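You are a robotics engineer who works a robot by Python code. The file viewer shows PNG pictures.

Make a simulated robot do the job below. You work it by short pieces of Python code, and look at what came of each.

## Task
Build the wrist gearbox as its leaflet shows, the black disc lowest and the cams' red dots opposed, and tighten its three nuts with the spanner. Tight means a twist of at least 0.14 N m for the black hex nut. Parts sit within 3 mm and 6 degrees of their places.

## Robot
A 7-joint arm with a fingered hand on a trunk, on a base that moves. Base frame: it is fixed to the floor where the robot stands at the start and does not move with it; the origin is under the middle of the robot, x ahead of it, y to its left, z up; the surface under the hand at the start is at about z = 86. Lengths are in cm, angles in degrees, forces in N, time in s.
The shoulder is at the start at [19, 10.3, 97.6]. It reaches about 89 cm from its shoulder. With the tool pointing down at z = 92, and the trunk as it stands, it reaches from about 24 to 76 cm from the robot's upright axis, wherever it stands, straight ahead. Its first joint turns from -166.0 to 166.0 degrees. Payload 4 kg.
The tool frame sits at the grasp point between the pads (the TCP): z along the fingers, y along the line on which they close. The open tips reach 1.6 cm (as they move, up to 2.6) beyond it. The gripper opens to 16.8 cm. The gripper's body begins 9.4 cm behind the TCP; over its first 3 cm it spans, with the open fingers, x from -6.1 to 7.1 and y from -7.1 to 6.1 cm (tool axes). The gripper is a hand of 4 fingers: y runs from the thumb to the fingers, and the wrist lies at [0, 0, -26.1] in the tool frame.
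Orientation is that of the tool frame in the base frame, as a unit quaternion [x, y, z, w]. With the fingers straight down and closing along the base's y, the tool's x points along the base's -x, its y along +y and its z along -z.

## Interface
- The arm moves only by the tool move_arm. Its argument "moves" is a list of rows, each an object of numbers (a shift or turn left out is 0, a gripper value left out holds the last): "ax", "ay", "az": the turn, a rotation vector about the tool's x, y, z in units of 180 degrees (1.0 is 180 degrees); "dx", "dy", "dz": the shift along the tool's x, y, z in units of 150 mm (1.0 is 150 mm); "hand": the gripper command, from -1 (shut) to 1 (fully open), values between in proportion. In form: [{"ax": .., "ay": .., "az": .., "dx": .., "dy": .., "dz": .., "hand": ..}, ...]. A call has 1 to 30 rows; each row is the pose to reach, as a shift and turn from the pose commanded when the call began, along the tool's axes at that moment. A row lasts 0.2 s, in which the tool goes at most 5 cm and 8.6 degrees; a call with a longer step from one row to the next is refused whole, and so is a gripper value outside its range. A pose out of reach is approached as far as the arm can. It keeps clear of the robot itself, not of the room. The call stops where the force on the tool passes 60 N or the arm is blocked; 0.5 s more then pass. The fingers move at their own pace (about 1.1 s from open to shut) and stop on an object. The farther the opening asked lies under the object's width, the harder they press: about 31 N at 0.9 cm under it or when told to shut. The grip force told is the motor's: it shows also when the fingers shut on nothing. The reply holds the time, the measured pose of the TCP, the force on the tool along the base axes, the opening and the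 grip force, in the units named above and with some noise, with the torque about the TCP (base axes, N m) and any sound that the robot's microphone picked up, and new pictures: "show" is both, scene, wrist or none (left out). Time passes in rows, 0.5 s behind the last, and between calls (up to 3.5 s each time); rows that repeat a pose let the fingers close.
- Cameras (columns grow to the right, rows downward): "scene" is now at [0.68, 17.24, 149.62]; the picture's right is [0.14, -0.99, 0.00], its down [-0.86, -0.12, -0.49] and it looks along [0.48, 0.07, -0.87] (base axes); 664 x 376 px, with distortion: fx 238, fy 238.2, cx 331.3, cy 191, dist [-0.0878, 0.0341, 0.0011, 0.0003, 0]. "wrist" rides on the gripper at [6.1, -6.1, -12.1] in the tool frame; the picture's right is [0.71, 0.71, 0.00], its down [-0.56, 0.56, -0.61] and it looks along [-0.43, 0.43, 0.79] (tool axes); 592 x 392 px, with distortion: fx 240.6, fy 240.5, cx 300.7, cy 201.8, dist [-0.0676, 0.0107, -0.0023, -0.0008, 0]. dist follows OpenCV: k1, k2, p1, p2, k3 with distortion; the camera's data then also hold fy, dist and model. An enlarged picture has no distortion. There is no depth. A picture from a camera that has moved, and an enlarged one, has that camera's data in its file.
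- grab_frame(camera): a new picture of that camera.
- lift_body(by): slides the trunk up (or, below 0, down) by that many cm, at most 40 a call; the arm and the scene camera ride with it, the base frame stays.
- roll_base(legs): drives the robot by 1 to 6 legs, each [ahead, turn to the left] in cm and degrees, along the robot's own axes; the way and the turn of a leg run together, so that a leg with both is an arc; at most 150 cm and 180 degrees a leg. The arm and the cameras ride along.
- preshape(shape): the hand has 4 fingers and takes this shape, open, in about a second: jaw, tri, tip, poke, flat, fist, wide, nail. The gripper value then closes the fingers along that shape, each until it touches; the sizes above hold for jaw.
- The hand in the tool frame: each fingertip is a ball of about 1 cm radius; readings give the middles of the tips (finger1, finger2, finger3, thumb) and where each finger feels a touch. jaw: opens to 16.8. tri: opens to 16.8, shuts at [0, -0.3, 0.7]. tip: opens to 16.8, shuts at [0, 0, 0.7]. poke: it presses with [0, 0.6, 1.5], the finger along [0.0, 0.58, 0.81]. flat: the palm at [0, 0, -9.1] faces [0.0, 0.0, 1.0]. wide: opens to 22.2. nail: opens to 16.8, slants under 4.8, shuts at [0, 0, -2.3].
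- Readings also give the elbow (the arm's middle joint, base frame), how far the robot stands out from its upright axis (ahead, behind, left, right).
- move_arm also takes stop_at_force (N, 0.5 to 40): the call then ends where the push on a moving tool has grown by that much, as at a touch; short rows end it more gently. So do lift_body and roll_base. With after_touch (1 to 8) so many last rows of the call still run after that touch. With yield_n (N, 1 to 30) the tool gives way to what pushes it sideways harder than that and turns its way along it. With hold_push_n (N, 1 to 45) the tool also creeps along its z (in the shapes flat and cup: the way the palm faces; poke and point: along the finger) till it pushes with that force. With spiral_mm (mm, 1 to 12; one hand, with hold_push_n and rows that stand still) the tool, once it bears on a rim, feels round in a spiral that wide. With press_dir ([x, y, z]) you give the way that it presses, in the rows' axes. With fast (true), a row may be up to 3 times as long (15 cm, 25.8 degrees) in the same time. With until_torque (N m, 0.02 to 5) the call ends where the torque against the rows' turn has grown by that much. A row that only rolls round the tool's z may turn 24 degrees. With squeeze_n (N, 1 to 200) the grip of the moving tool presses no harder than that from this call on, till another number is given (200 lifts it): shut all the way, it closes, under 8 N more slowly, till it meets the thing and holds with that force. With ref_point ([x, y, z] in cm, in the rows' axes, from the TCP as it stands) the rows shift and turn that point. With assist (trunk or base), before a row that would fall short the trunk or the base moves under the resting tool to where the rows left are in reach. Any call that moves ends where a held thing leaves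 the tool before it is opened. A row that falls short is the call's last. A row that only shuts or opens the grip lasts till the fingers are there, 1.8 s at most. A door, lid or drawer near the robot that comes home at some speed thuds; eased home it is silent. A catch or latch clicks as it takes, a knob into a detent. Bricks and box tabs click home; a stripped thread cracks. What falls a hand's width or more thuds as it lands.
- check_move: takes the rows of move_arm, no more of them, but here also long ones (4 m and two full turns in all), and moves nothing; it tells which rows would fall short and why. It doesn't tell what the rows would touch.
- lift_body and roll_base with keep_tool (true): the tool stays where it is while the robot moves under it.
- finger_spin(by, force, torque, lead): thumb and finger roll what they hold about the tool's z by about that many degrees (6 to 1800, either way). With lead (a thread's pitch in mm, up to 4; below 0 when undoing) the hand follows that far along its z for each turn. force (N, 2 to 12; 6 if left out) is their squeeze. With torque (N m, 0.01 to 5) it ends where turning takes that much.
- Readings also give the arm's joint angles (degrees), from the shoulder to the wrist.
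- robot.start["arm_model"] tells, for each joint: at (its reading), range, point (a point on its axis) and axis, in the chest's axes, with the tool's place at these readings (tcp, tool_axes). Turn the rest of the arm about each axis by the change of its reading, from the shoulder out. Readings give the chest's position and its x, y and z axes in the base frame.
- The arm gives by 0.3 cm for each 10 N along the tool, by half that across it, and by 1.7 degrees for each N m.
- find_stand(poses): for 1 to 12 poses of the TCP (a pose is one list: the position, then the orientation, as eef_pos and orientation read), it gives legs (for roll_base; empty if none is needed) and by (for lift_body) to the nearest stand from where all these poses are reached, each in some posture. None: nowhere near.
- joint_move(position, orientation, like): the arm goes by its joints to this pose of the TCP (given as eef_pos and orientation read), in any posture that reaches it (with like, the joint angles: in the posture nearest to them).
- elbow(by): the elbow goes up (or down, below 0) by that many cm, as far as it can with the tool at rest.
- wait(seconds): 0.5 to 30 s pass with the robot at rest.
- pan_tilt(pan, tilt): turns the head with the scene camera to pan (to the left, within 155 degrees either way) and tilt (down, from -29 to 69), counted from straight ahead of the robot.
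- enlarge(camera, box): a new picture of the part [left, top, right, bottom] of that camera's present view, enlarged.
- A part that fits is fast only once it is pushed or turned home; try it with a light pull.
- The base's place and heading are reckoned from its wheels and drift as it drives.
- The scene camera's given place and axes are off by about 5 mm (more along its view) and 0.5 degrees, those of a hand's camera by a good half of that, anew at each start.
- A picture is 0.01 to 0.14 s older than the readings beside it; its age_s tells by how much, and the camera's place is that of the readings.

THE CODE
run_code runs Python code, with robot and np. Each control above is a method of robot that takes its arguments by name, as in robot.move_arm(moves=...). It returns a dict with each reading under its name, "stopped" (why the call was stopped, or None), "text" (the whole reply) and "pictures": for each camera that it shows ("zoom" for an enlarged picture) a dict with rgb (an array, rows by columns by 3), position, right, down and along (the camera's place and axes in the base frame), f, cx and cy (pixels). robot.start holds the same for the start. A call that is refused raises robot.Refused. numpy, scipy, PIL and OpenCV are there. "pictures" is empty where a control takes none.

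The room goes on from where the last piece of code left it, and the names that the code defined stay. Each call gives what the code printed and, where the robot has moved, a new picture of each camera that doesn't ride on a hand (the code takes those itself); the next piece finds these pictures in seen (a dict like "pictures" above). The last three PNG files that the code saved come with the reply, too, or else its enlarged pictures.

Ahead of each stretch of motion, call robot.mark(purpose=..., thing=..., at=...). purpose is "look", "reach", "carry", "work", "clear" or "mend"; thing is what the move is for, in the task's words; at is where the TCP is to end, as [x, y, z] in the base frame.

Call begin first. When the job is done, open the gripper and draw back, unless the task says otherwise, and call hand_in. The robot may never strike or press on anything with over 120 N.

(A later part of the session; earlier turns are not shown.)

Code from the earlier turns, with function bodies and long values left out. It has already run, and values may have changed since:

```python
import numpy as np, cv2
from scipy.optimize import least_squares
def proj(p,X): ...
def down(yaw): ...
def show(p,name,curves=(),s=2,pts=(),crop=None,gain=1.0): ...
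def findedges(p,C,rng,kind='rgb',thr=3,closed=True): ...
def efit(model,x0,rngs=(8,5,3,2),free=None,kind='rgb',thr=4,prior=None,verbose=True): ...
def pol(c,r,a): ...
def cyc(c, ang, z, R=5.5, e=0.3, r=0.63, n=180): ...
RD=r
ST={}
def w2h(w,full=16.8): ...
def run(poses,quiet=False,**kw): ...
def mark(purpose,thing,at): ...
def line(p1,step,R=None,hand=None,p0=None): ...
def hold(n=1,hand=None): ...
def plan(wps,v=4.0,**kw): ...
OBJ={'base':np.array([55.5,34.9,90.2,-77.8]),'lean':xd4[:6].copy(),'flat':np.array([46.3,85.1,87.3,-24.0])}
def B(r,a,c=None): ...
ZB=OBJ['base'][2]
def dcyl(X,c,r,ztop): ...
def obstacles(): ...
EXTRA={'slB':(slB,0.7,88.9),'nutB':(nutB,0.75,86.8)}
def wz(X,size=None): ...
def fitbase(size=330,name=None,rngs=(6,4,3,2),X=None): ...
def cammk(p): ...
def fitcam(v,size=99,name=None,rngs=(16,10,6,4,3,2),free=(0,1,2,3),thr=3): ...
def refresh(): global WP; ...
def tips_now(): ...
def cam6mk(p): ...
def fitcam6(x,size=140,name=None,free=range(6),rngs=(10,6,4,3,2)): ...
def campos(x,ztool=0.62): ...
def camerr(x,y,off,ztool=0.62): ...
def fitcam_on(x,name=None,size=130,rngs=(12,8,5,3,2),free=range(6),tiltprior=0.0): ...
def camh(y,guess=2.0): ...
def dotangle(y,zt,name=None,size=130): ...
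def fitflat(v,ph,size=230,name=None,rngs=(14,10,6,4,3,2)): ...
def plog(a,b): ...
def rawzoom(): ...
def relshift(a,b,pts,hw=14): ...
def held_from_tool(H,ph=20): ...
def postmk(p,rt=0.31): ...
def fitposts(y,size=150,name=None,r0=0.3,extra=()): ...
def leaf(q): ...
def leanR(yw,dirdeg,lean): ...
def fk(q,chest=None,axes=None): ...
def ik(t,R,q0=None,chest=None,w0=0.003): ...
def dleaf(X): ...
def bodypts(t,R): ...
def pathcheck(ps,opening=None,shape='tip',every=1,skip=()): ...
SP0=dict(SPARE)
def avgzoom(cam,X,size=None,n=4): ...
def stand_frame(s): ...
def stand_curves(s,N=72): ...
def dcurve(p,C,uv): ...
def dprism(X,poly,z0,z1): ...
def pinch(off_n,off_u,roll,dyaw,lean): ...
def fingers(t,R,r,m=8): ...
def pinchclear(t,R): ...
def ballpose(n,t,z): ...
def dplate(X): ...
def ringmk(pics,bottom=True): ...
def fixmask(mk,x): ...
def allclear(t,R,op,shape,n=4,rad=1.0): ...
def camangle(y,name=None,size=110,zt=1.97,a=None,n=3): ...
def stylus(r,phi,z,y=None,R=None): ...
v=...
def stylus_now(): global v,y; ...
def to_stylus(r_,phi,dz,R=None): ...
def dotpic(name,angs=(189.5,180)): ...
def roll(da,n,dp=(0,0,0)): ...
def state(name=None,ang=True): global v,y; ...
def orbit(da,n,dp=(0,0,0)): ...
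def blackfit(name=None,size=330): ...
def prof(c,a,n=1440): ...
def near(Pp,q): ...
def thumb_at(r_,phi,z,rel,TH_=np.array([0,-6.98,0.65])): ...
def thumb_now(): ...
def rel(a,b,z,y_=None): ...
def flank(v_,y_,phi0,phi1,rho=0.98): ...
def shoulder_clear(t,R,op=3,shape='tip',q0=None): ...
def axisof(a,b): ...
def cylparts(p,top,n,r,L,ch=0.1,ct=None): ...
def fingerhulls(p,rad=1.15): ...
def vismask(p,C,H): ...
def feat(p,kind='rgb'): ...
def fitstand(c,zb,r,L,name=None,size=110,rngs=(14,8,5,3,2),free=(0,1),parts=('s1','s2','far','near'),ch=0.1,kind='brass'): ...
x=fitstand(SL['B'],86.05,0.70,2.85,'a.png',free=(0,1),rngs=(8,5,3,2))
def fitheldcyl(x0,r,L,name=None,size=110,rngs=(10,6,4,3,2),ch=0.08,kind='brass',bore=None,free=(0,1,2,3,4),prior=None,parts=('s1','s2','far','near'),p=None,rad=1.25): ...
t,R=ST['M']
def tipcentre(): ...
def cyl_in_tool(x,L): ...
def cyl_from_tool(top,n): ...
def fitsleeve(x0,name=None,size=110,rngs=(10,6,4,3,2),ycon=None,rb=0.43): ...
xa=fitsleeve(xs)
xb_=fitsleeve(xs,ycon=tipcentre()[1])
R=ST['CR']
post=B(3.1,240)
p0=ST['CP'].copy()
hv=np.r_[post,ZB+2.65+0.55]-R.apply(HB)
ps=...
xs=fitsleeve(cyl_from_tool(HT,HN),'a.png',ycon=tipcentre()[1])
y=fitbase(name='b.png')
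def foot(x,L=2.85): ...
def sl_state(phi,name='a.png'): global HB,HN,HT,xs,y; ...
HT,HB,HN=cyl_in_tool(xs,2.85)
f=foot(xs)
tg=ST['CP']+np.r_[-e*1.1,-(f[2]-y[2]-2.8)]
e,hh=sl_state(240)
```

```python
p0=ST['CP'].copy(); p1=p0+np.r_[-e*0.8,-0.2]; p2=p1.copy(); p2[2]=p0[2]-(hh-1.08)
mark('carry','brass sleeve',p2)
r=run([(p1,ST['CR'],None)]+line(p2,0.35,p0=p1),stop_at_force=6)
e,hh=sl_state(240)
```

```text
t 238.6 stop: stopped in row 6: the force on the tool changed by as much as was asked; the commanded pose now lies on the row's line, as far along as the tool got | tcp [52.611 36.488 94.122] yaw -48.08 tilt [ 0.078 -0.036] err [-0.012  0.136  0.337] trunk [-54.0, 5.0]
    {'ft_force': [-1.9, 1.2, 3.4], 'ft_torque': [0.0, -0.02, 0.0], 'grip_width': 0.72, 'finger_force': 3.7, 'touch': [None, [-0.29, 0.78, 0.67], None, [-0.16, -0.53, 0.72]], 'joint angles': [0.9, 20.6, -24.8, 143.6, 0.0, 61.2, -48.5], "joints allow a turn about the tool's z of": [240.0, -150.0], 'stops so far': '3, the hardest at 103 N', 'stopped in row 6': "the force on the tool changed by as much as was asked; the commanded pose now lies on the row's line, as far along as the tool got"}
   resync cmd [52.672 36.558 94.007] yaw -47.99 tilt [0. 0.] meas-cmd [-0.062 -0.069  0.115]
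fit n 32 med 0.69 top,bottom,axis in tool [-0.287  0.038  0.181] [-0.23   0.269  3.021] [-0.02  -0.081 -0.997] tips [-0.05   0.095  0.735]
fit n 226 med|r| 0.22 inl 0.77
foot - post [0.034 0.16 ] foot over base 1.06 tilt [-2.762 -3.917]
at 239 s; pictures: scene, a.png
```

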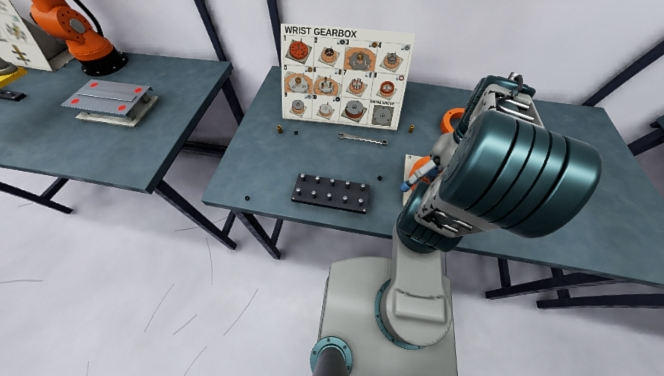

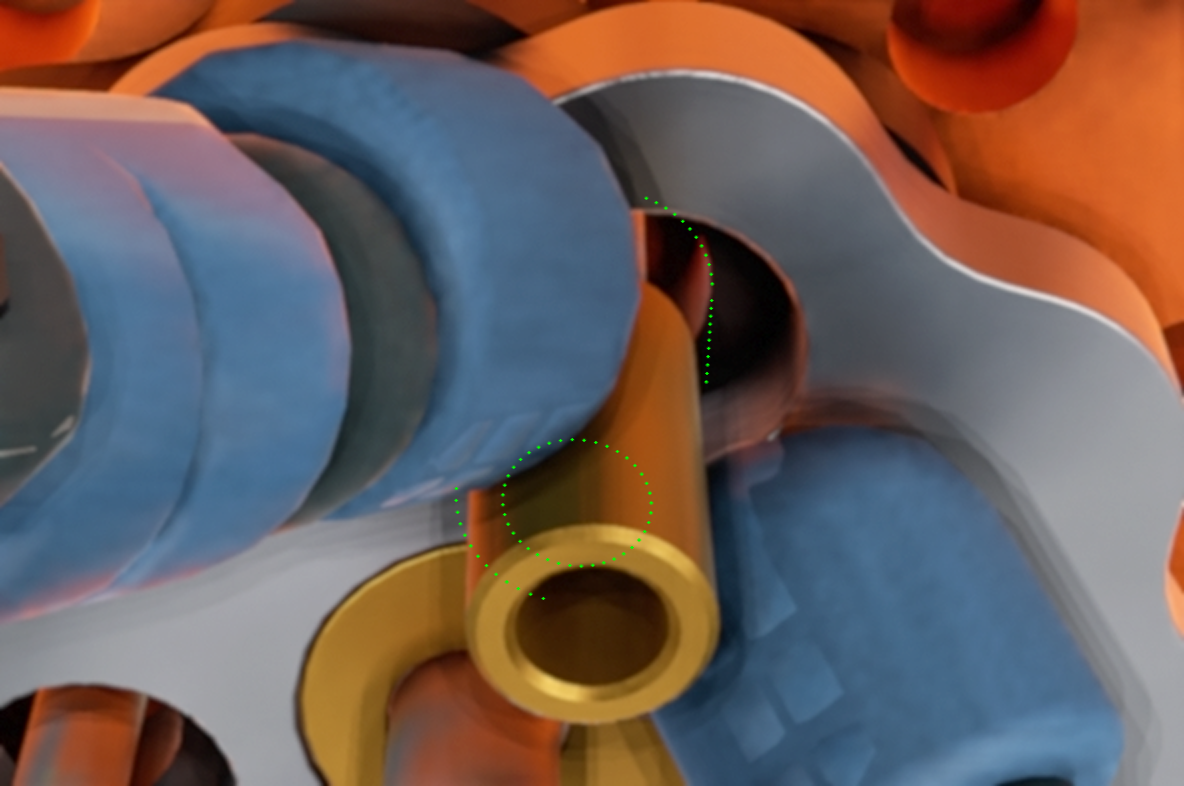

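```python
x0=np.r_[B(3.1,240),y[2]+2.0+2.8,0,0]
xs=fitsleeve(x0,'a.png',ycon=tipcentre()[1]); print(xs,'foot over base',foot(xs)[2]-y[2],foot(xs)[:2]-B(3.1,240))
state('b.png',ang=False); xb=blackfit()
print(RD['text'])
```

```text
fit n 53 med 0.35 top,bottom,axis in tool [-0.237  0.11  -0.966] [-0.231  0.051  1.883] [-0.002  0.021 -1.   ] tips [-0.05   0.095  0.735]
[52.85  36.386 95.089  0.903  0.745] foot over base 2.193793007679446 [-0.129  0.015]
base [ 55.885  35.386  90.046 -77.873] disc [ 55.855  35.67   92.055 -79.923] | off goal [0.023 0.04 ] |e| 0.046 ang -2.05 h 2.009
tcp rel (phi0,phi90) -1.77 -2.97 z 4.08 yaw rel -60.2 | disc off (phi0,phi90) -0.034 0.031
fit n 23 med|r| 0.41 inl 0.57
black off (phi0,phi90) 0.169 -0.095 ang -4.22 73
t: 238.6
eef_pos: [52.77, 36.56, 94.07]
orientation: [0.407, 0.913, 0.0, 0.001]
ft_force: [-1.9, 1.2, 3.4]
ft_torque: [0.0, -0.02, 0.0]
grip_width: 0.72
finger_force: 3.7
shape: tip
fingertips: [[10.62, 0.0, 0.08], [-0.03, 1.52, 0.68], [-10.73, -0.02, 0.01], [-0.07, -1.33, 0.79]]
touch: [-, [-0.29, 0.78, 0.67], -, [-0.16, -0.53, 0.72]]
joint angles: [0.9, 20.6, -24.8, 143.6, 0.0, 61.2, -48.5]
elbow: [25.99, 39.46, 131.04]
joints allow a turn about the tool's z of: [240.0, -150.0]
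trunk travel left (down, up): [-54.0, 5.0]
robot x, y, heading: [12.23, 32.88, 14.9]
stands out: [46.6, 26.1, 26.7, 26.7]
chest position: [11.82, 33.07, 105.57]
chest axes: [[0.9664, 0.2572, 0.0002], [-0.2572, 0.9664, -0.0002], [-0.0002, 0.0001, 1.0]]
head pan, tilt: [7.8, 60.8]
stops so far: 3, the hardest at 103 N
stopped in row 6: the force on the tool changed by as much as was asked; the commanded pose now lies on the row's line, as far along as the tool got
at 239 s; pictures: a.png, b.png
```

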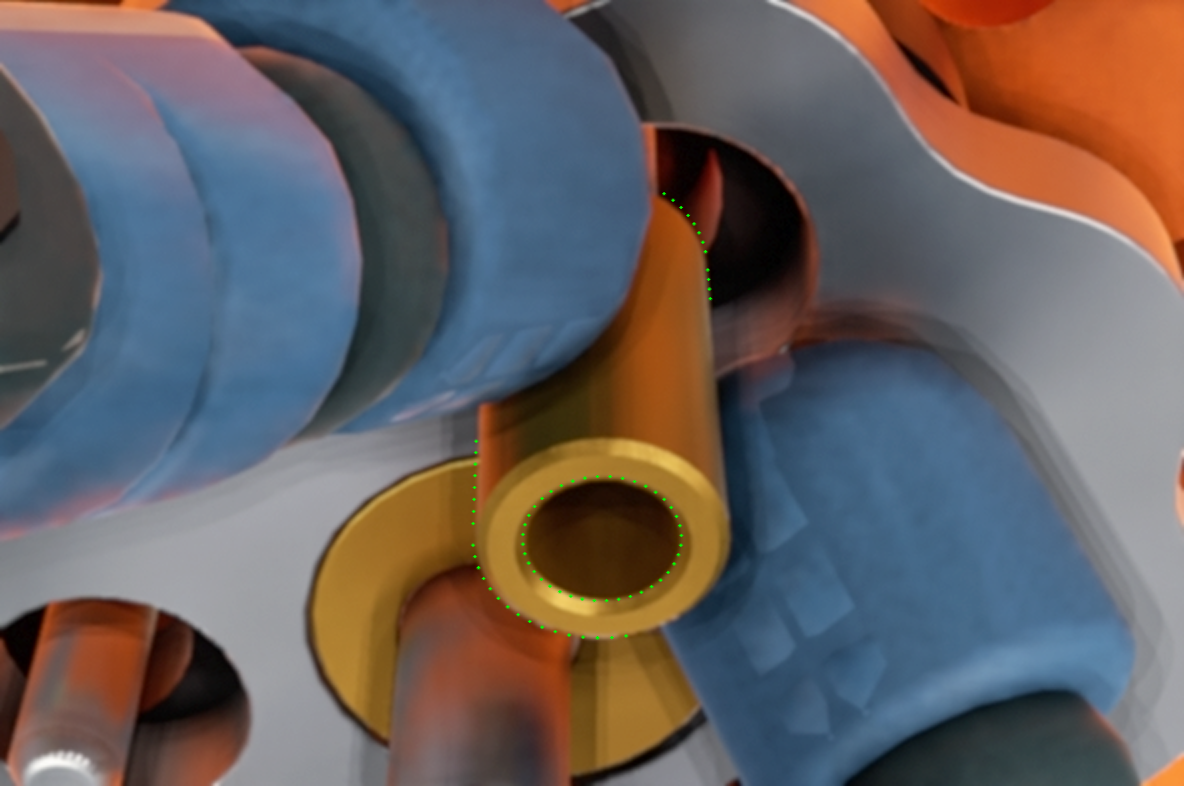

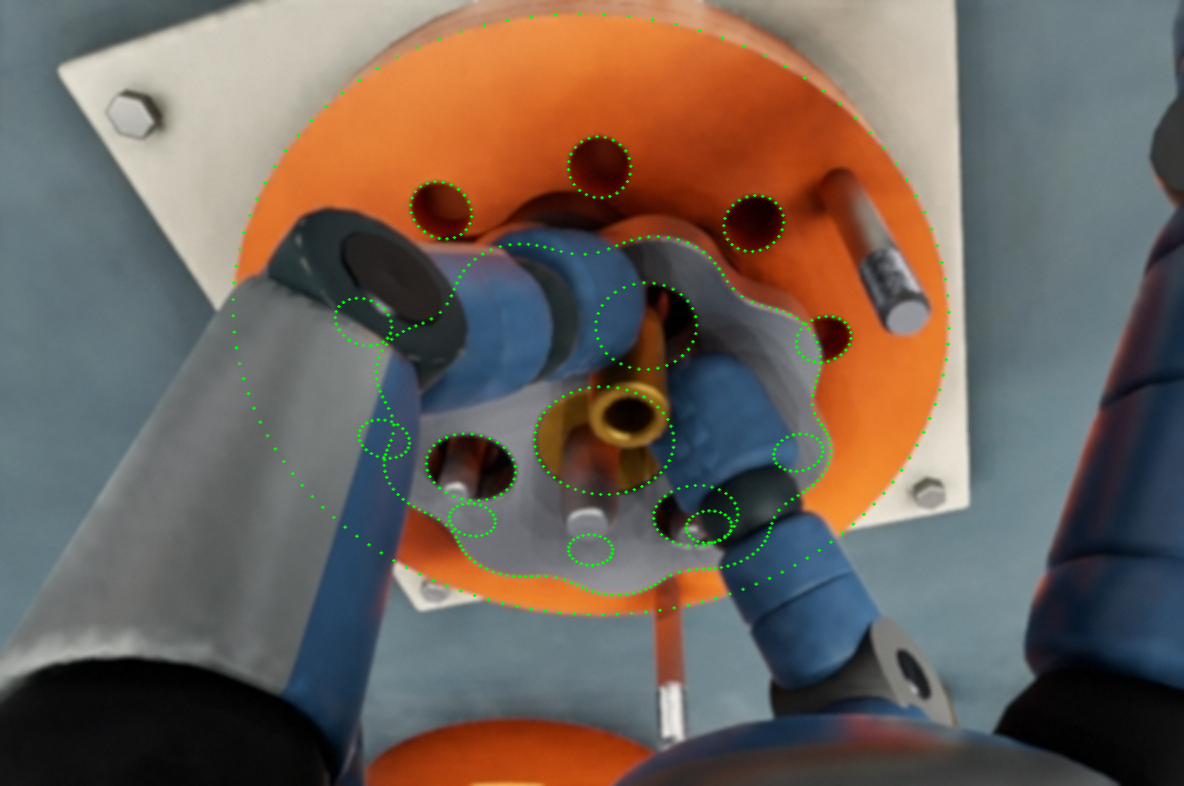

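```python
EXTRA['sl240']=(B(3.1,240),0.7,y[2]+4.9)
p0=ST['CP'].copy(); R=ST['CR']
mark('clear','brass sleeve',p0+[0,0,4.3])
r=run([(p0+[0,0,0.1],R,w2h(3.0))]*2,squeeze_n=200)
xs=fitsleeve(xs,'a.png'); y=fitbase(); OBJ['base']=y.copy(); print('foot over base',foot(xs)[2]-y[2])
```

```text
t 239.4 stop: None | tcp [52.621 36.477 94.093] yaw -48.18 tilt [0.086 0.022] err [-0.051 -0.081 -0.015] trunk [-54.0, 5.0]
    {'ft_force': [0.2, -0.1, -0.3], 'ft_torque': [-0.02, -0.01, 0.0], 'grip_width': 2.62, 'finger_force': 0.0, 'joint angles': [1.1, 20.6, -24.8, 143.6, 0.0, 61.2, -48.7], "joints allow a turn about the tool's z of": [230.0, -150.0], 'stops so far': '3, the hardest at 103 N'}
fit n 32 med 0.41 top,bottom,axis in tool [ 0.006 -0.217 -1.485] [ 0.136 -0.133  1.36 ] [-0.045 -0.03  -0.999] tips [ 0.035 -0.02   0.71 ]
fit n 211 med|r| 0.20 inl 0.74
foot over base 2.708174743450172
at 239 s; pictures: scene, a.png
```

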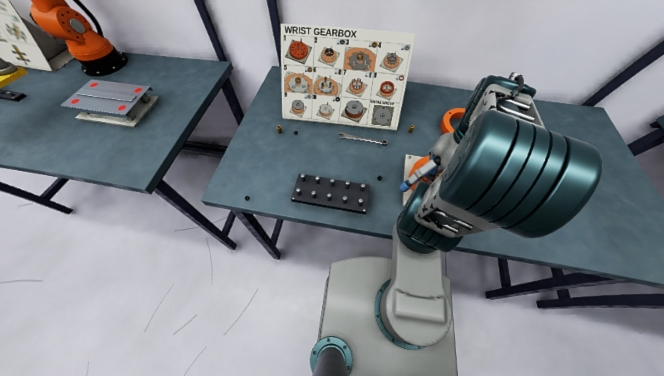

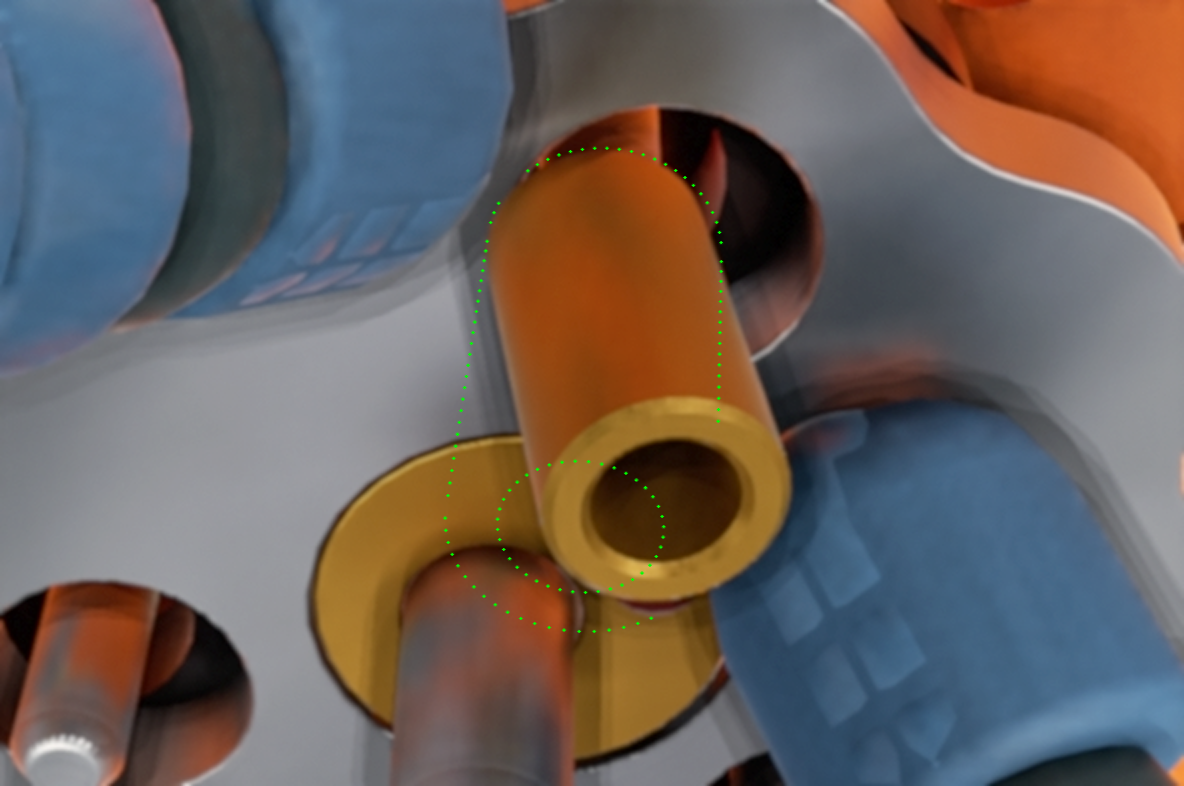

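```python
SPARE=SP0; EXTRA['sl240']=(B(3.1,240)+pol((0,0),0.3,y[3]+167),1.0,y[2]+4.9)
F2=np.array([0,6.98,0.65]); R1=down(11)
lobe=pol(v[:2],5.13,v[3]+160); print('lobe',np.hypot(*(lobe-y[:2])))
b=np.r_[lobe+pol((0,0),0.98+0.45,y[3]+157),y[2]+1.55]; tg=b-R1.apply(F2); pa=tg.copy(); pa[2]=98.0
p0=ST['CP'].copy(); R=ST['CR']
ps=[(p0+[0,0,0.6],R,w2h(4.2)),(p0+[0,0,1.5],R,w2h(5.2))]
ps+=plan([(p0+[0.3,0,4.0],R,w2h(7),2.0),(np.r_[(p0[:2]+pa[:2])/2+[1,0],98.6],down(-25),w2h(11)),(pa,R1,w2h(12.0)),(tg+[0,0,2],R1,w2h(12.0),2.5),(tg,R1,w2h(12.0),1.2)],blend=1.0,start=(ps[-1][0],R,ps[-1][2]))
pathcheck(ps[2:]); print(tg,[shoulder_clear(p_,R_,8)[0] for p_,R_,_ in ps])
```

```text
lobe 5.322857998972318
[('base', (0.54, 13)), ('stud2', (1.79, 5)), ('sl240', (2.29, 0)), ('shaft', (2.67, 0)), ('post1', (3.15, 0)), ('stud0', (3.54, 13))]
[58.342 35.276 92.224] [10.8, 11.0, 11.5, 12.4, 12.5, 12.0, 11.8, 11.2, 10.9, 10.9, 11.3, 11.9, 12.1, 12.1, 12.1, 12.1]
at 239 s; pictures: none, as the robot has not moved
```

```python
mark('mend','grey disc',tg)
r=run(ps)
def ball_now(i):
    t,R=ST['M']; b=t+R.apply(RD['fingertips'][i]); d=b[:2]-y[:2]
    Cg=cyc(v[:2],v[3]+20,0,5.5,0.25,0.62,720)[:,:2]; Cb=cyc(xb[:2],xb[2],0,5.5,0.25,0.675,720)[:,:2]
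    print('tip',i,'r %.2f phi %.1f z %.2f'%(np.hypot(*d),(np.degrees(np.arctan2(d[1],d[0]))-y[3])%360,b[2]-y[2]),'to grey %.2f to black %.2f'%(np.linalg.norm(Cg-b[:2],axis=1).min(),np.linalg.norm(Cb-b[:2],axis=1).min()),RD.get('touch'))
    return b
state('a.png',ang=False); xb=blackfit('c.png'); ball_now(1); ball_now(3)
```

```text
t 243.0 stop: None | tcp [58.38  35.298 92.16 ] yaw 10.95 tilt [0.138 0.147] err [ 0.037  0.022 -0.064] trunk [-54.0, 5.0]
    {'ft_force': [-1.4, -0.3, 1.2], 'ft_torque': [0.01, -0.02, -0.02], 'grip_width': 11.99, 'finger_force': 0.0, 'joint angles': [13.2, 1.8, -10.5, 136.0, -0.2, 54.4, -100.8], "joints allow a turn about the tool's z of": [290.0, -80.0], 'stops so far': '3, the hardest at 103 N'}
base [ 55.816  35.481  90.039 -77.804] disc [ 55.83   35.782  92.    -79.972] | off goal [0.067 0.056] |e| 0.087 ang -2.17 h 1.961
tcp rel (phi0,phi90) 0.72 2.47 z 2.12 yaw rel -1.3 | disc off (phi0,phi90) -0.041 0.077
fit n 106 med|r| 0.23 inl 0.82
black off (phi0,phi90) 0.010 -0.036 ang -1.96 116
tip 1 r 6.76 phi 157.0 z 1.32 to grey 1.33 to black 2.35 None
tip 3 r 7.92 phi 16.7 z 1.46 to grey 3.35 to black 2.61 None
at 243 s; pictures: scene, a.png, c.png
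```

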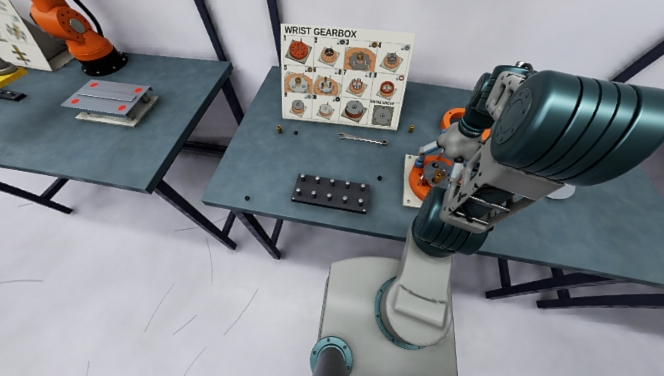

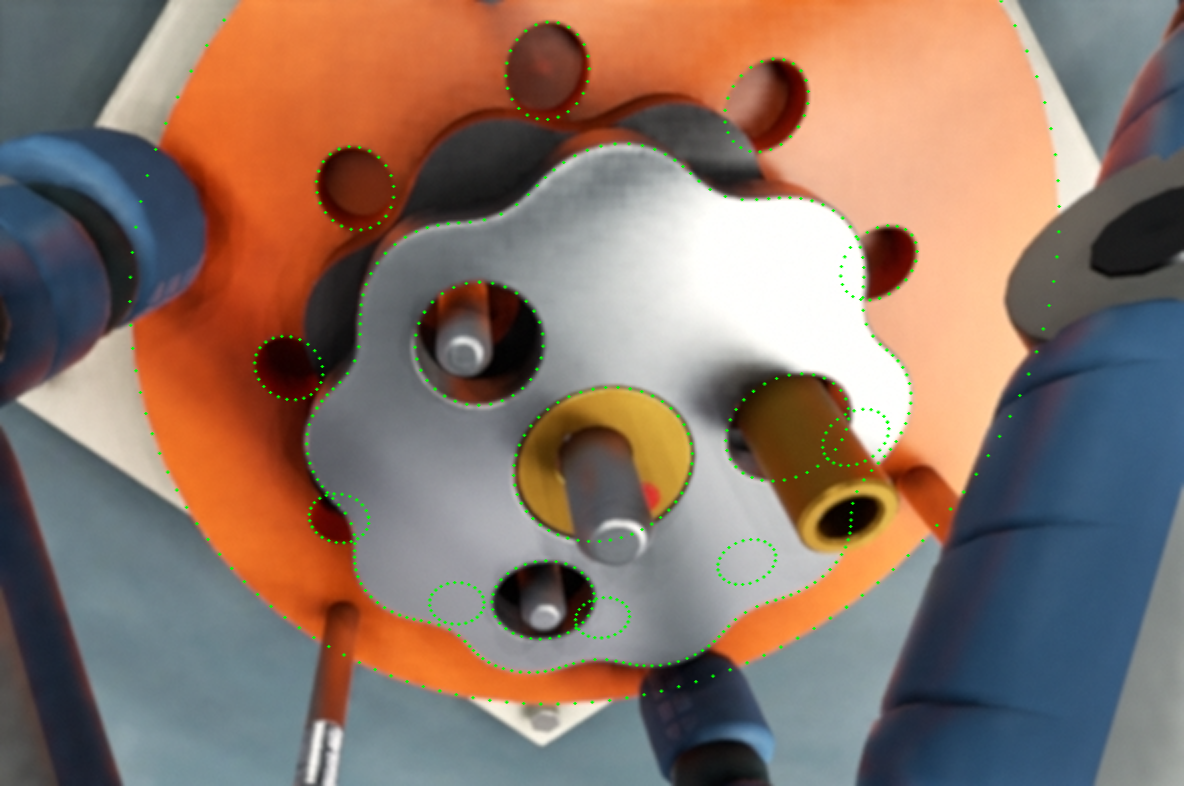

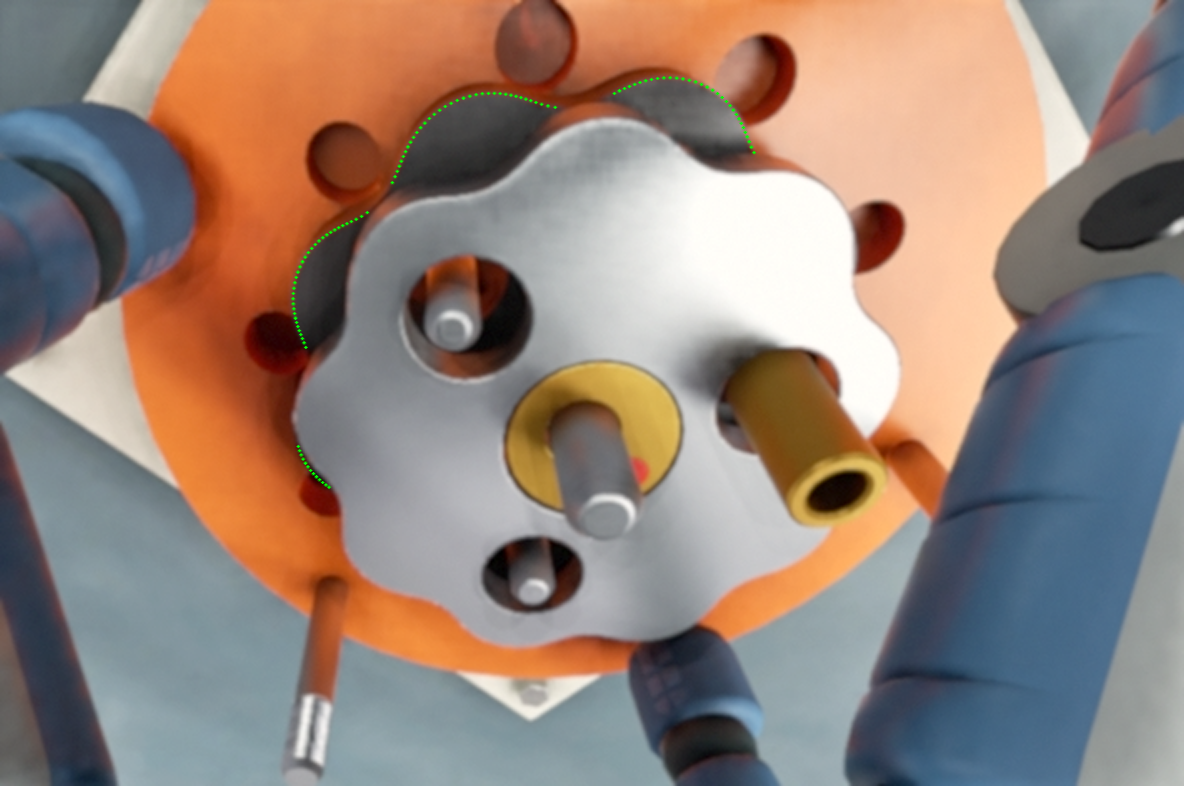

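```python
dp=np.r_[pol((0,0),0.70,y[3]+328),0.12]
mark('mend','grey disc',ST['CP']+dp)
r=run(line(ST['CP']+dp,0.24))
state('a.png',ang=False); xb=blackfit(); ball_now(1)
```

```text
t 244.1 stop: None | tcp [58.122 34.343 92.424] yaw 10.82 tilt [0.217 0.125] err [ 0.017 -0.274  0.08 ] trunk [-54.0, 5.0]
    {'ft_force': [0.6, 0.7, 0.0], 'ft_torque': [0.02, 0.01, 0.0], 'grip_width': 12.07, 'finger_force': 0.1, 'touch': [None, [0.35, 6.28, 0.62], None, None], 'joint angles': [14.2, 1.9, -11.2, 136.3, -0.2, 54.9, -101.9], "joints allow a turn about the tool's z of": [290.0, -80.0], 'stops so far': '3, the hardest at 103 N'}
base [ 55.793  35.298  90.115 -77.864] disc [ 55.756  35.548  92.078 -79.316] | off goal [0.016 0.006] |e| 0.017 ang -1.45 h 1.963
tcp rel (phi0,phi90) 1.42 2.08 z 2.31 yaw rel -1.3 | disc off (phi0,phi90) -0.002 0.016
fit n 100 med|r| 0.25 inl 0.79
black off (phi0,phi90) 0.016 -0.047 ang -1.87 111
tip 1 r 6.01 phi 157.8 z 1.65 to grey 0.64 to black 1.66 [None, [0.35, 6.28, 0.62], None, None]
at 244 s; pictures: scene, a.png
```

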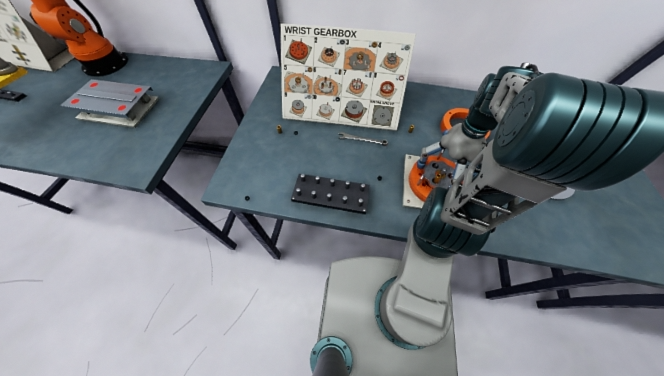

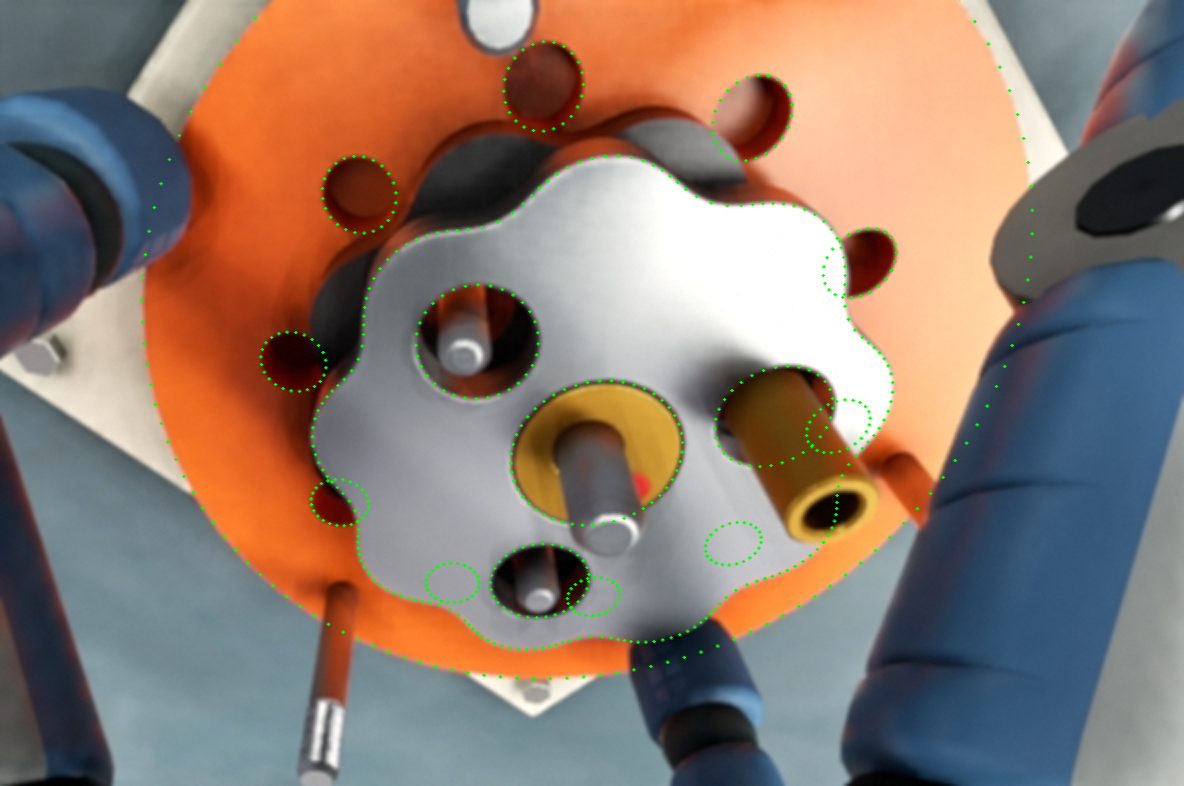

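```python
dp=np.r_[pol((0,0),0.13,y[3]+338),0.0]
mark('mend','grey disc',ST['CP']+dp)
r=run(line(ST['CP']+dp,0.07))
state('a.png',ang=False); xb=blackfit(); ball_now(1)
p=avgzoom('wrist',np.r_[B(3.1,240),y[2]+3],110,n=3); show(p,'b.png',[],gain=1.2)
```

```text
t 244.9 stop: None | tcp [58.018 34.189 92.298] yaw 10.79 tilt [0.039 0.118] err [-0.065 -0.3   -0.046] trunk [-54.0, 5.0]
    {'ft_force': [1.1, 1.3, 0.5], 'ft_torque': [-0.01, 0.03, -0.07], 'grip_width': 12.05, 'finger_force': 0.1, 'touch': [None, [0.21, 6.39, 0.65], None, None], 'joint angles': [14.5, 1.9, -11.4, 136.5, -0.3, 54.8, -102.0], "joints allow a turn about the tool's z of": [290.0, -80.0], 'stops so far': '3, the hardest at 103 N'}
base [ 55.744  35.318  89.988 -77.854] disc [ 55.654  35.513  91.954 -78.112] | off goal [-0.037 -0.049] |e| 0.062 ang -0.26 h 1.966
tcp rel (phi0,phi90) 1.58 1.99 z 2.31 yaw rel -1.4 | disc off (phi0,phi90) 0.040 -0.047
fit n 95 med|r| 0.29 inl 0.76
black off (phi0,phi90) 0.022 -0.040 ang -1.89 108
tip 1 r 5.83 phi 158.0 z 1.65 to grey 0.54 to black 1.49 [None, [0.21, 6.39, 0.65], None, None]
at 245 s; pictures: scene, a.png, b.png
```

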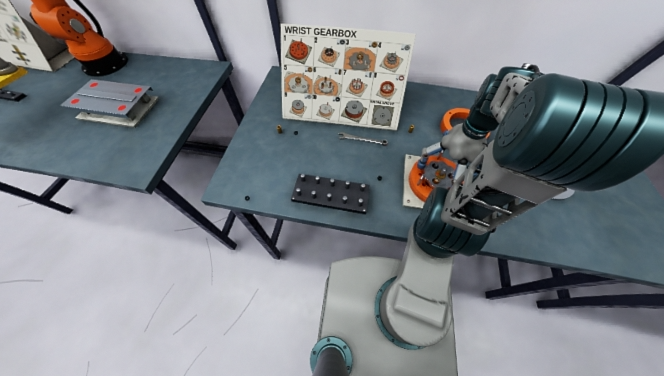

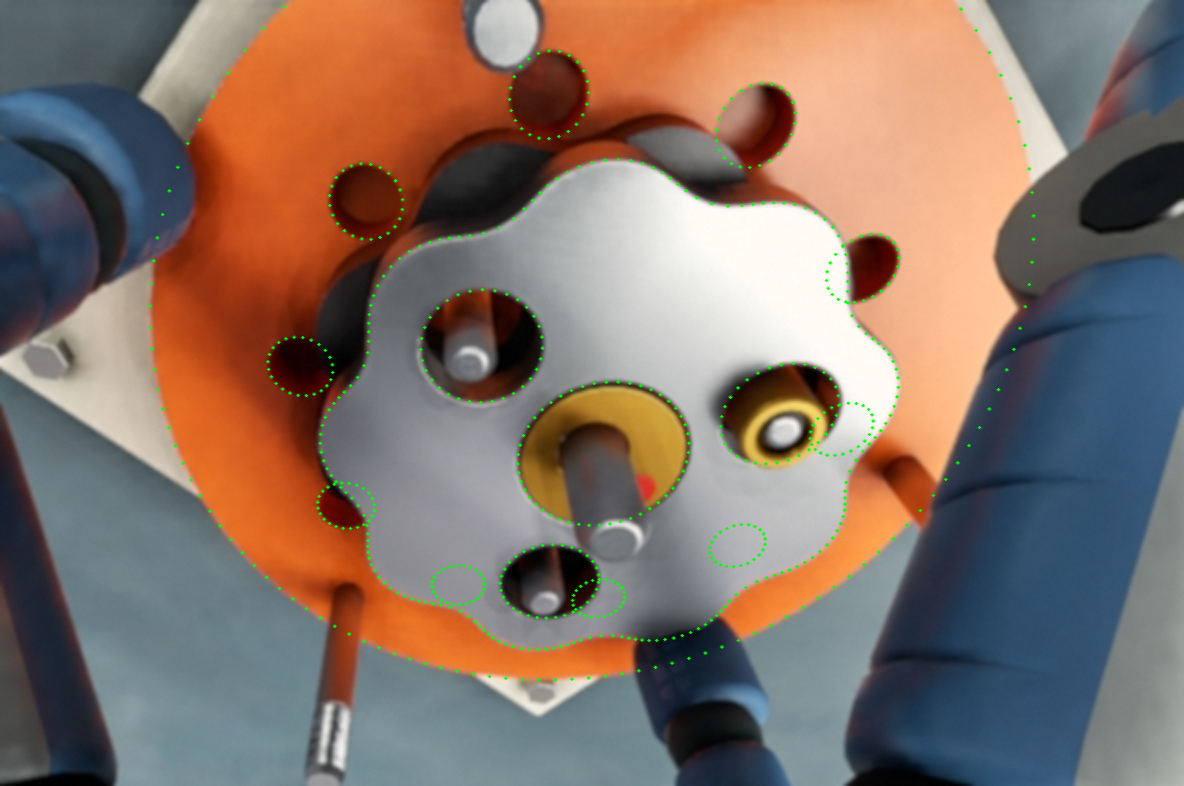

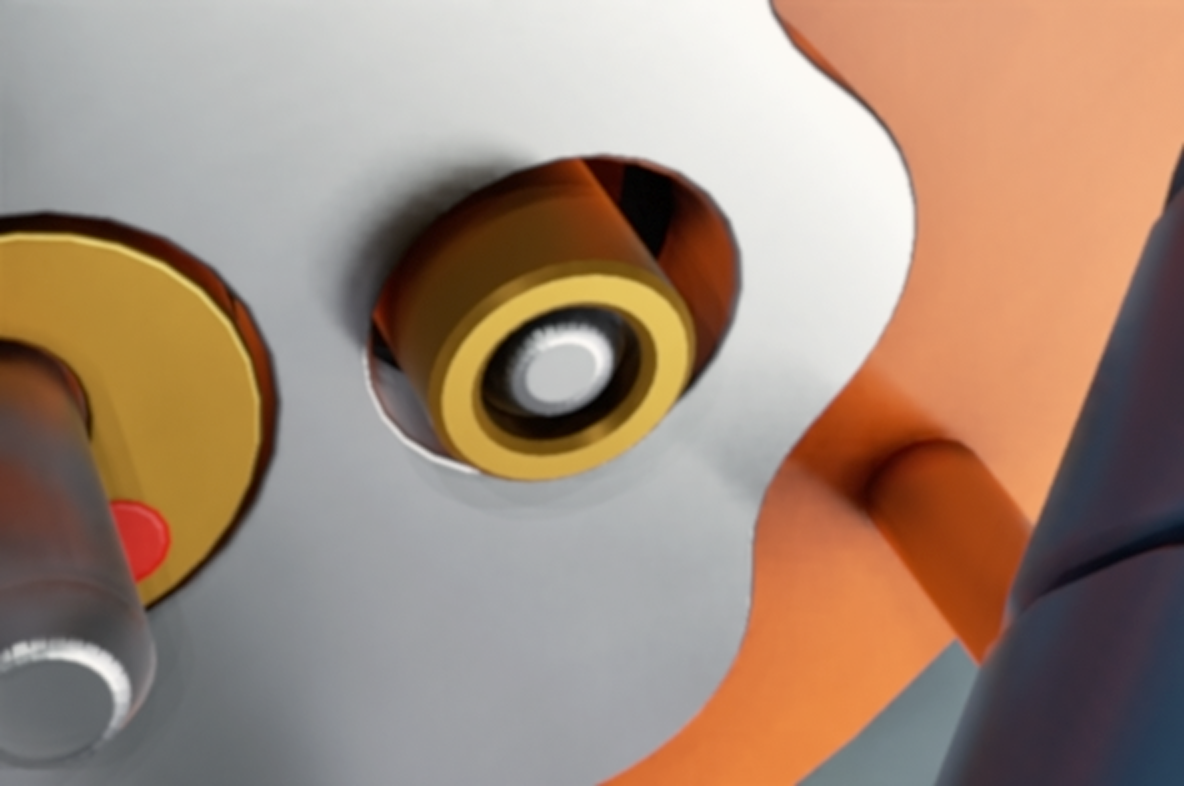

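```python
EXTRA['sl240']=(B(3.1,240),0.7,y[2]+2.85)
Cg=cyc(v[:2],v[3]+20,0,5.5,0.25,0.62,1440)[:,:2]; Cb=cyc(xb[:2],xb[2],0,5.5,0.25,0.675,1440)[:,:2]
T=np.roll(Cb,-1,0)-np.roll(Cb,1,0); T/=np.linalg.norm(T,axis=1)[:,None]; Nb=np.c_[T[:,1],-T[:,0]]; d=Cb-xb[:2]; Nb*=np.sign((Nb*d).sum(1))[:,None]
phb=(np.degrees(np.arctan2(d[:,1],d[:,0]))-y[3])%360; levb=d[:,0]*(-Nb[:,1])+d[:,1]*Nb[:,0]
for i in np.where((phb>5)&(phb<20))[0][::5]:
    b=Cb[i]+0.5*Nb[i]; e=b-y[:2]; print(i,'phi %.1f lever %.2f dir %.0f ball r %.2f phi %.1f to grey %.2f'%(phb[i],levb[i],(np.degrees(np.arctan2(-Nb[i,1],-Nb[i,0]))-y[3])%360,np.hypot(*e),(np.degrees(np.arctan2(e[1],e[0]))-y[3])%360,np.linalg.norm(Cg-b,axis=1).min()))
ball_now(3)
```

```text
23 phi 5.1 lever 2.20 dir 157 ball r 5.46 phi 2.0 to grey 0.55
28 phi 6.1 lever 2.25 dir 158 ball r 5.50 phi 3.0 to grey 0.60
33 phi 7.1 lever 2.21 dir 160 ball r 5.55 phi 4.0 to grey 0.66
38 phi 8.1 lever 2.10 dir 162 ball r 5.59 phi 5.0 to grey 0.72
43 phi 9.1 lever 1.95 dir 166 ball r 5.64 phi 6.2 to grey 0.79
48 phi 10.1 lever 1.75 dir 169 ball r 5.68 phi 7.5 to grey 0.85
53 phi 11.3 lever 1.53 dir 173 ball r 5.72 phi 8.8 to grey 0.92
58 phi 12.4 lever 1.28 dir 178 ball r 5.76 phi 10.2 to grey 0.99
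63 phi 13.7 lever 1.00 dir 182 ball r 5.78 phi 11.7 to grey 1.06
68 phi 14.9 lever 0.72 dir 187 ball r 5.81 phi 13.2 to grey 1.13
73 phi 16.2 lever 0.42 dir 191 ball r 5.82 phi 14.7 to grey 1.20
78 phi 17.6 lever 0.12 dir 196 ball r 5.82 phi 16.3 to grey 1.26
83 phi 18.9 lever -0.18 dir 201 ball r 5.82 phi 17.9 to grey 1.31
tip 3 r 8.63 phi 11.9 z 1.65 to grey 3.86 to black 3.33 [None, [0.21, 6.39, 0.65], None, None]
at 245 s; pictures: none, as the robot has not moved
```

```python
t,R=ST['M']; bn=t+R.apply(RD['fingertips'][3]); bt=np.r_[pol(y[:2],5.71,y[3]+8.5),y[2]+1.22]; u_=np.r_[pol((0,0),1,y[3]+155),0]
s0=ST['CP']+(bt-0.62*u_-bn)+[0,-0.12,0]
mark('mend','black disc',s0+0.5*u_)
r=run(plan([(s0,None,None,1.2)]),quiet=True)
state(None,ang=False); xb=blackfit(); bn=ball_now(3); bt=np.r_[pol(y[:2],5.71,y[3]+8.5),y[2]+1.2]; print(bt-bn)
```

```text
base [ 55.776  35.393  90.044 -77.796] disc [ 55.673  35.582  92.016 -78.011] | off goal [-0.05  -0.055] |e| 0.075 ang -0.22 h 1.972
tcp rel (phi0,phi90) -0.60 0.89 z 1.86 yaw rel -1.3 | disc off (phi0,phi90) 0.044 -0.061
fit n 79 med|r| 0.24 inl 0.85
black off (phi0,phi90) 0.033 -0.031 ang -1.93 86
tip 3 r 6.31 phi 6.4 z 1.21 to grey 1.45 to black 1.12 None
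[ 0.003  0.635 -0.008]
at 246 s; pictures: scene, 1131_zoom.png, 1132_zoom.png
```

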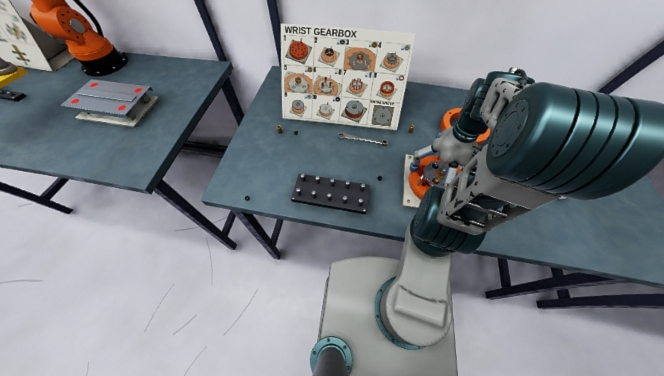

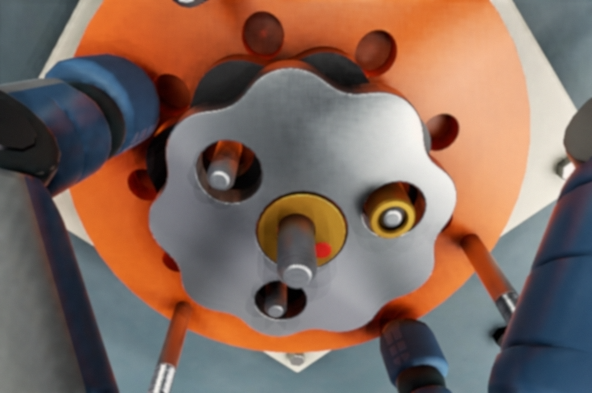

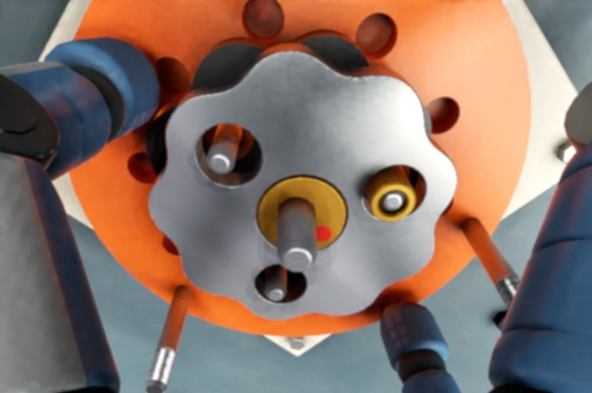

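```python
dp=(bt-bn)+[0.04,0,0]
mark('mend','black disc',ST['CP']+dp)
r=run(line(ST['CP']+dp,0.16),stop_at_force=9)
state('a.png'); xb=blackfit(); bn=ball_now(3)
```

```text
t 247.2 stop: None | tcp [56.428 36.686 91.825] yaw 10.74 tilt [ 0.15  -0.063] err [-0.052 -0.254 -0.084] trunk [-54.0, 5.0]
    {'ft_force': [-1.0, -2.6, 1.3], 'ft_torque': [-0.05, -0.01, -0.05], 'grip_width': 12.14, 'finger_force': 0.0, 'touch': [None, None, None, [-0.01, -6.45, 0.95]], 'joint angles': [11.1, 1.3, -14.2, 140.1, -0.1, 54.0, -98.3], "joints allow a turn about the tool's z of": [290.0, -90.0], 'stops so far': '3, the hardest at 103 N'}
base [ 55.676  35.365  89.986 -77.897] disc [ 55.577  35.563  91.954 -78.052] | off goal [-0.046 -0.047] |e| 0.066 ang -0.16 h 1.968
tcp rel (phi0,phi90) -1.13 1.01 z 1.84 yaw rel -1.4 | disc off (phi0,phi90) 0.036 -0.055
dot vs cam centre 2.0 deg (r 0.995) | vs axis 2.6 deg (r 1.249) | cam centre off [-0.021 -0.001] rdot 0.32 59 24
fit n 76 med|r| 0.26 inl 0.79
black off (phi0,phi90) 0.033 -0.023 ang -1.97 81
tip 3 r 6.01 phi 8.2 z 1.23 to grey 1.19 to black 0.78 [None, None, None, [-0.01, -6.45, 0.95]]
at 247 s; pictures: scene, a.png, b.png
```

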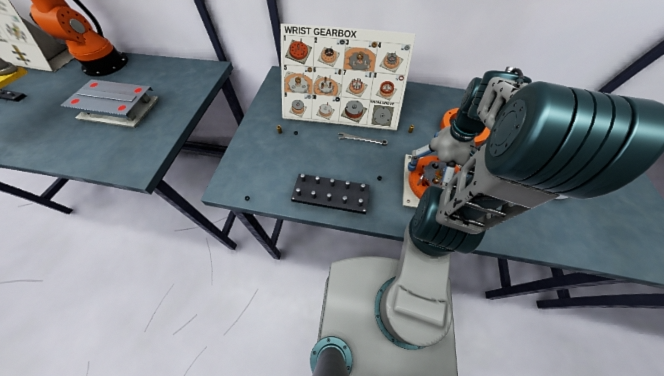

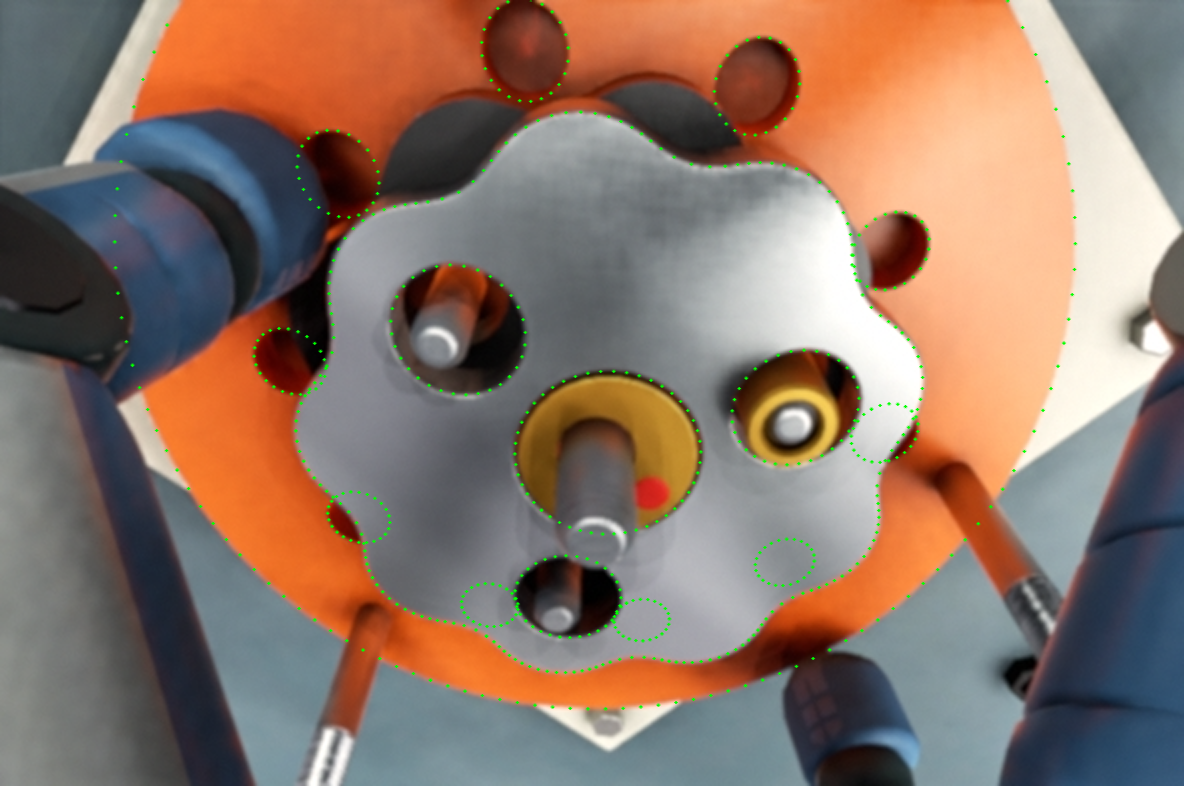

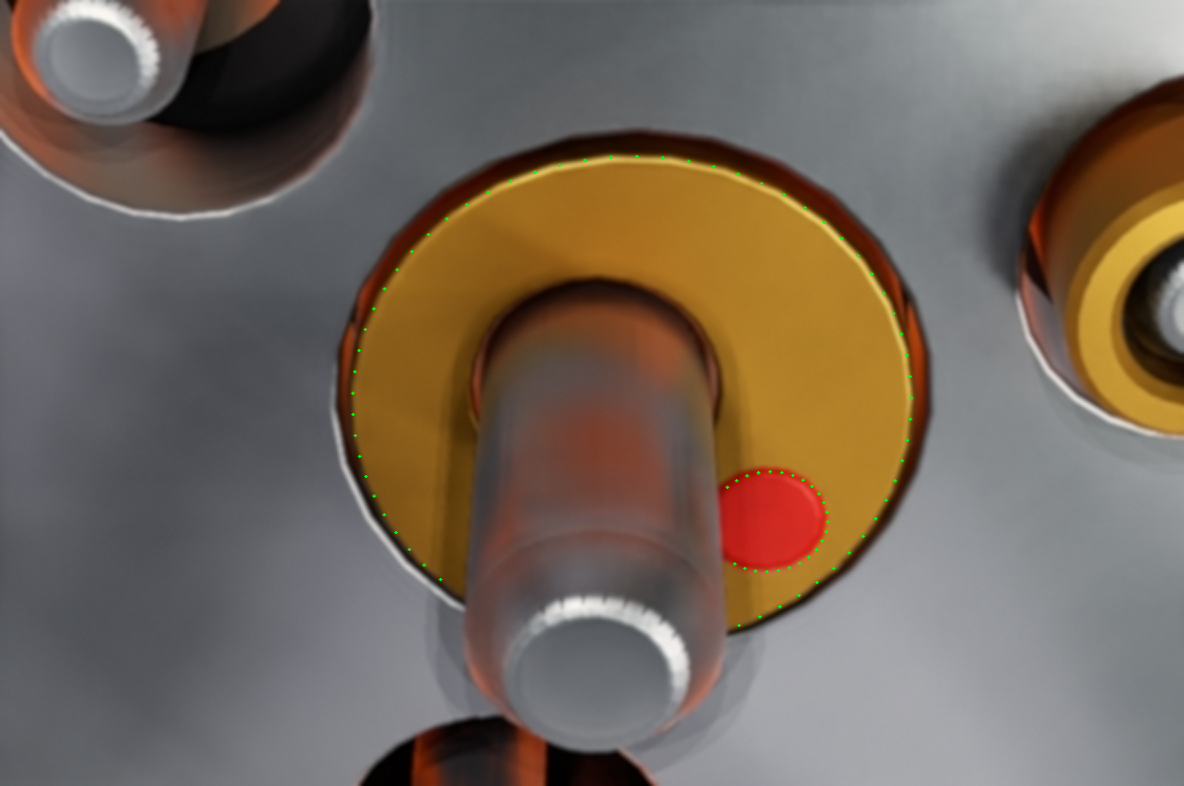

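```python
dp=0.25*u_
mark('mend','black disc',ST['CP']+dp)
r=run(line(ST['CP']+dp,0.125),stop_at_force=9)
state(None,ang=False); xb=blackfit('c.png'); bn=ball_now(3)
```

```text
t 248.1 stop: None | tcp [56.584 36.886 91.849] yaw 10.78 tilt [ 0.156 -0.036] err [ 0.048 -0.298 -0.06 ] trunk [-54.0, 5.0]
    {'ft_force': [-0.1, -3.1, 1.0], 'ft_torque': [-0.1, -0.03, -0.04], 'grip_width': 12.17, 'finger_force': 0.1, 'touch': [None, None, None, [0.01, -6.65, 1.02]], 'joint angles': [10.8, 1.2, -14.1, 139.9, 0.1, 54.1, -98.0], "joints allow a turn about the tool's z of": [290.0, -90.0], 'stops so far': '3, the hardest at 103 N'}
base [ 55.765  35.363  89.971 -77.893] disc [ 55.67   35.557  91.941 -78.114] | off goal [-0.043 -0.05 ] |e| 0.066 ang -0.22 h 1.970
tcp rel (phi0,phi90) -1.32 1.12 z 1.88 yaw rel -1.3 | disc off (phi0,phi90) 0.040 -0.052
fit n 73 med|r| 0.23 inl 0.82
black off (phi0,phi90) 0.029 -0.029 ang -1.92 80
tip 3 r 5.88 phi 9.2 z 1.17 to grey 1.09 to black 0.63 [None, None, None, [0.01, -6.65, 1.02]]
at 248 s; pictures: scene, c.png
```

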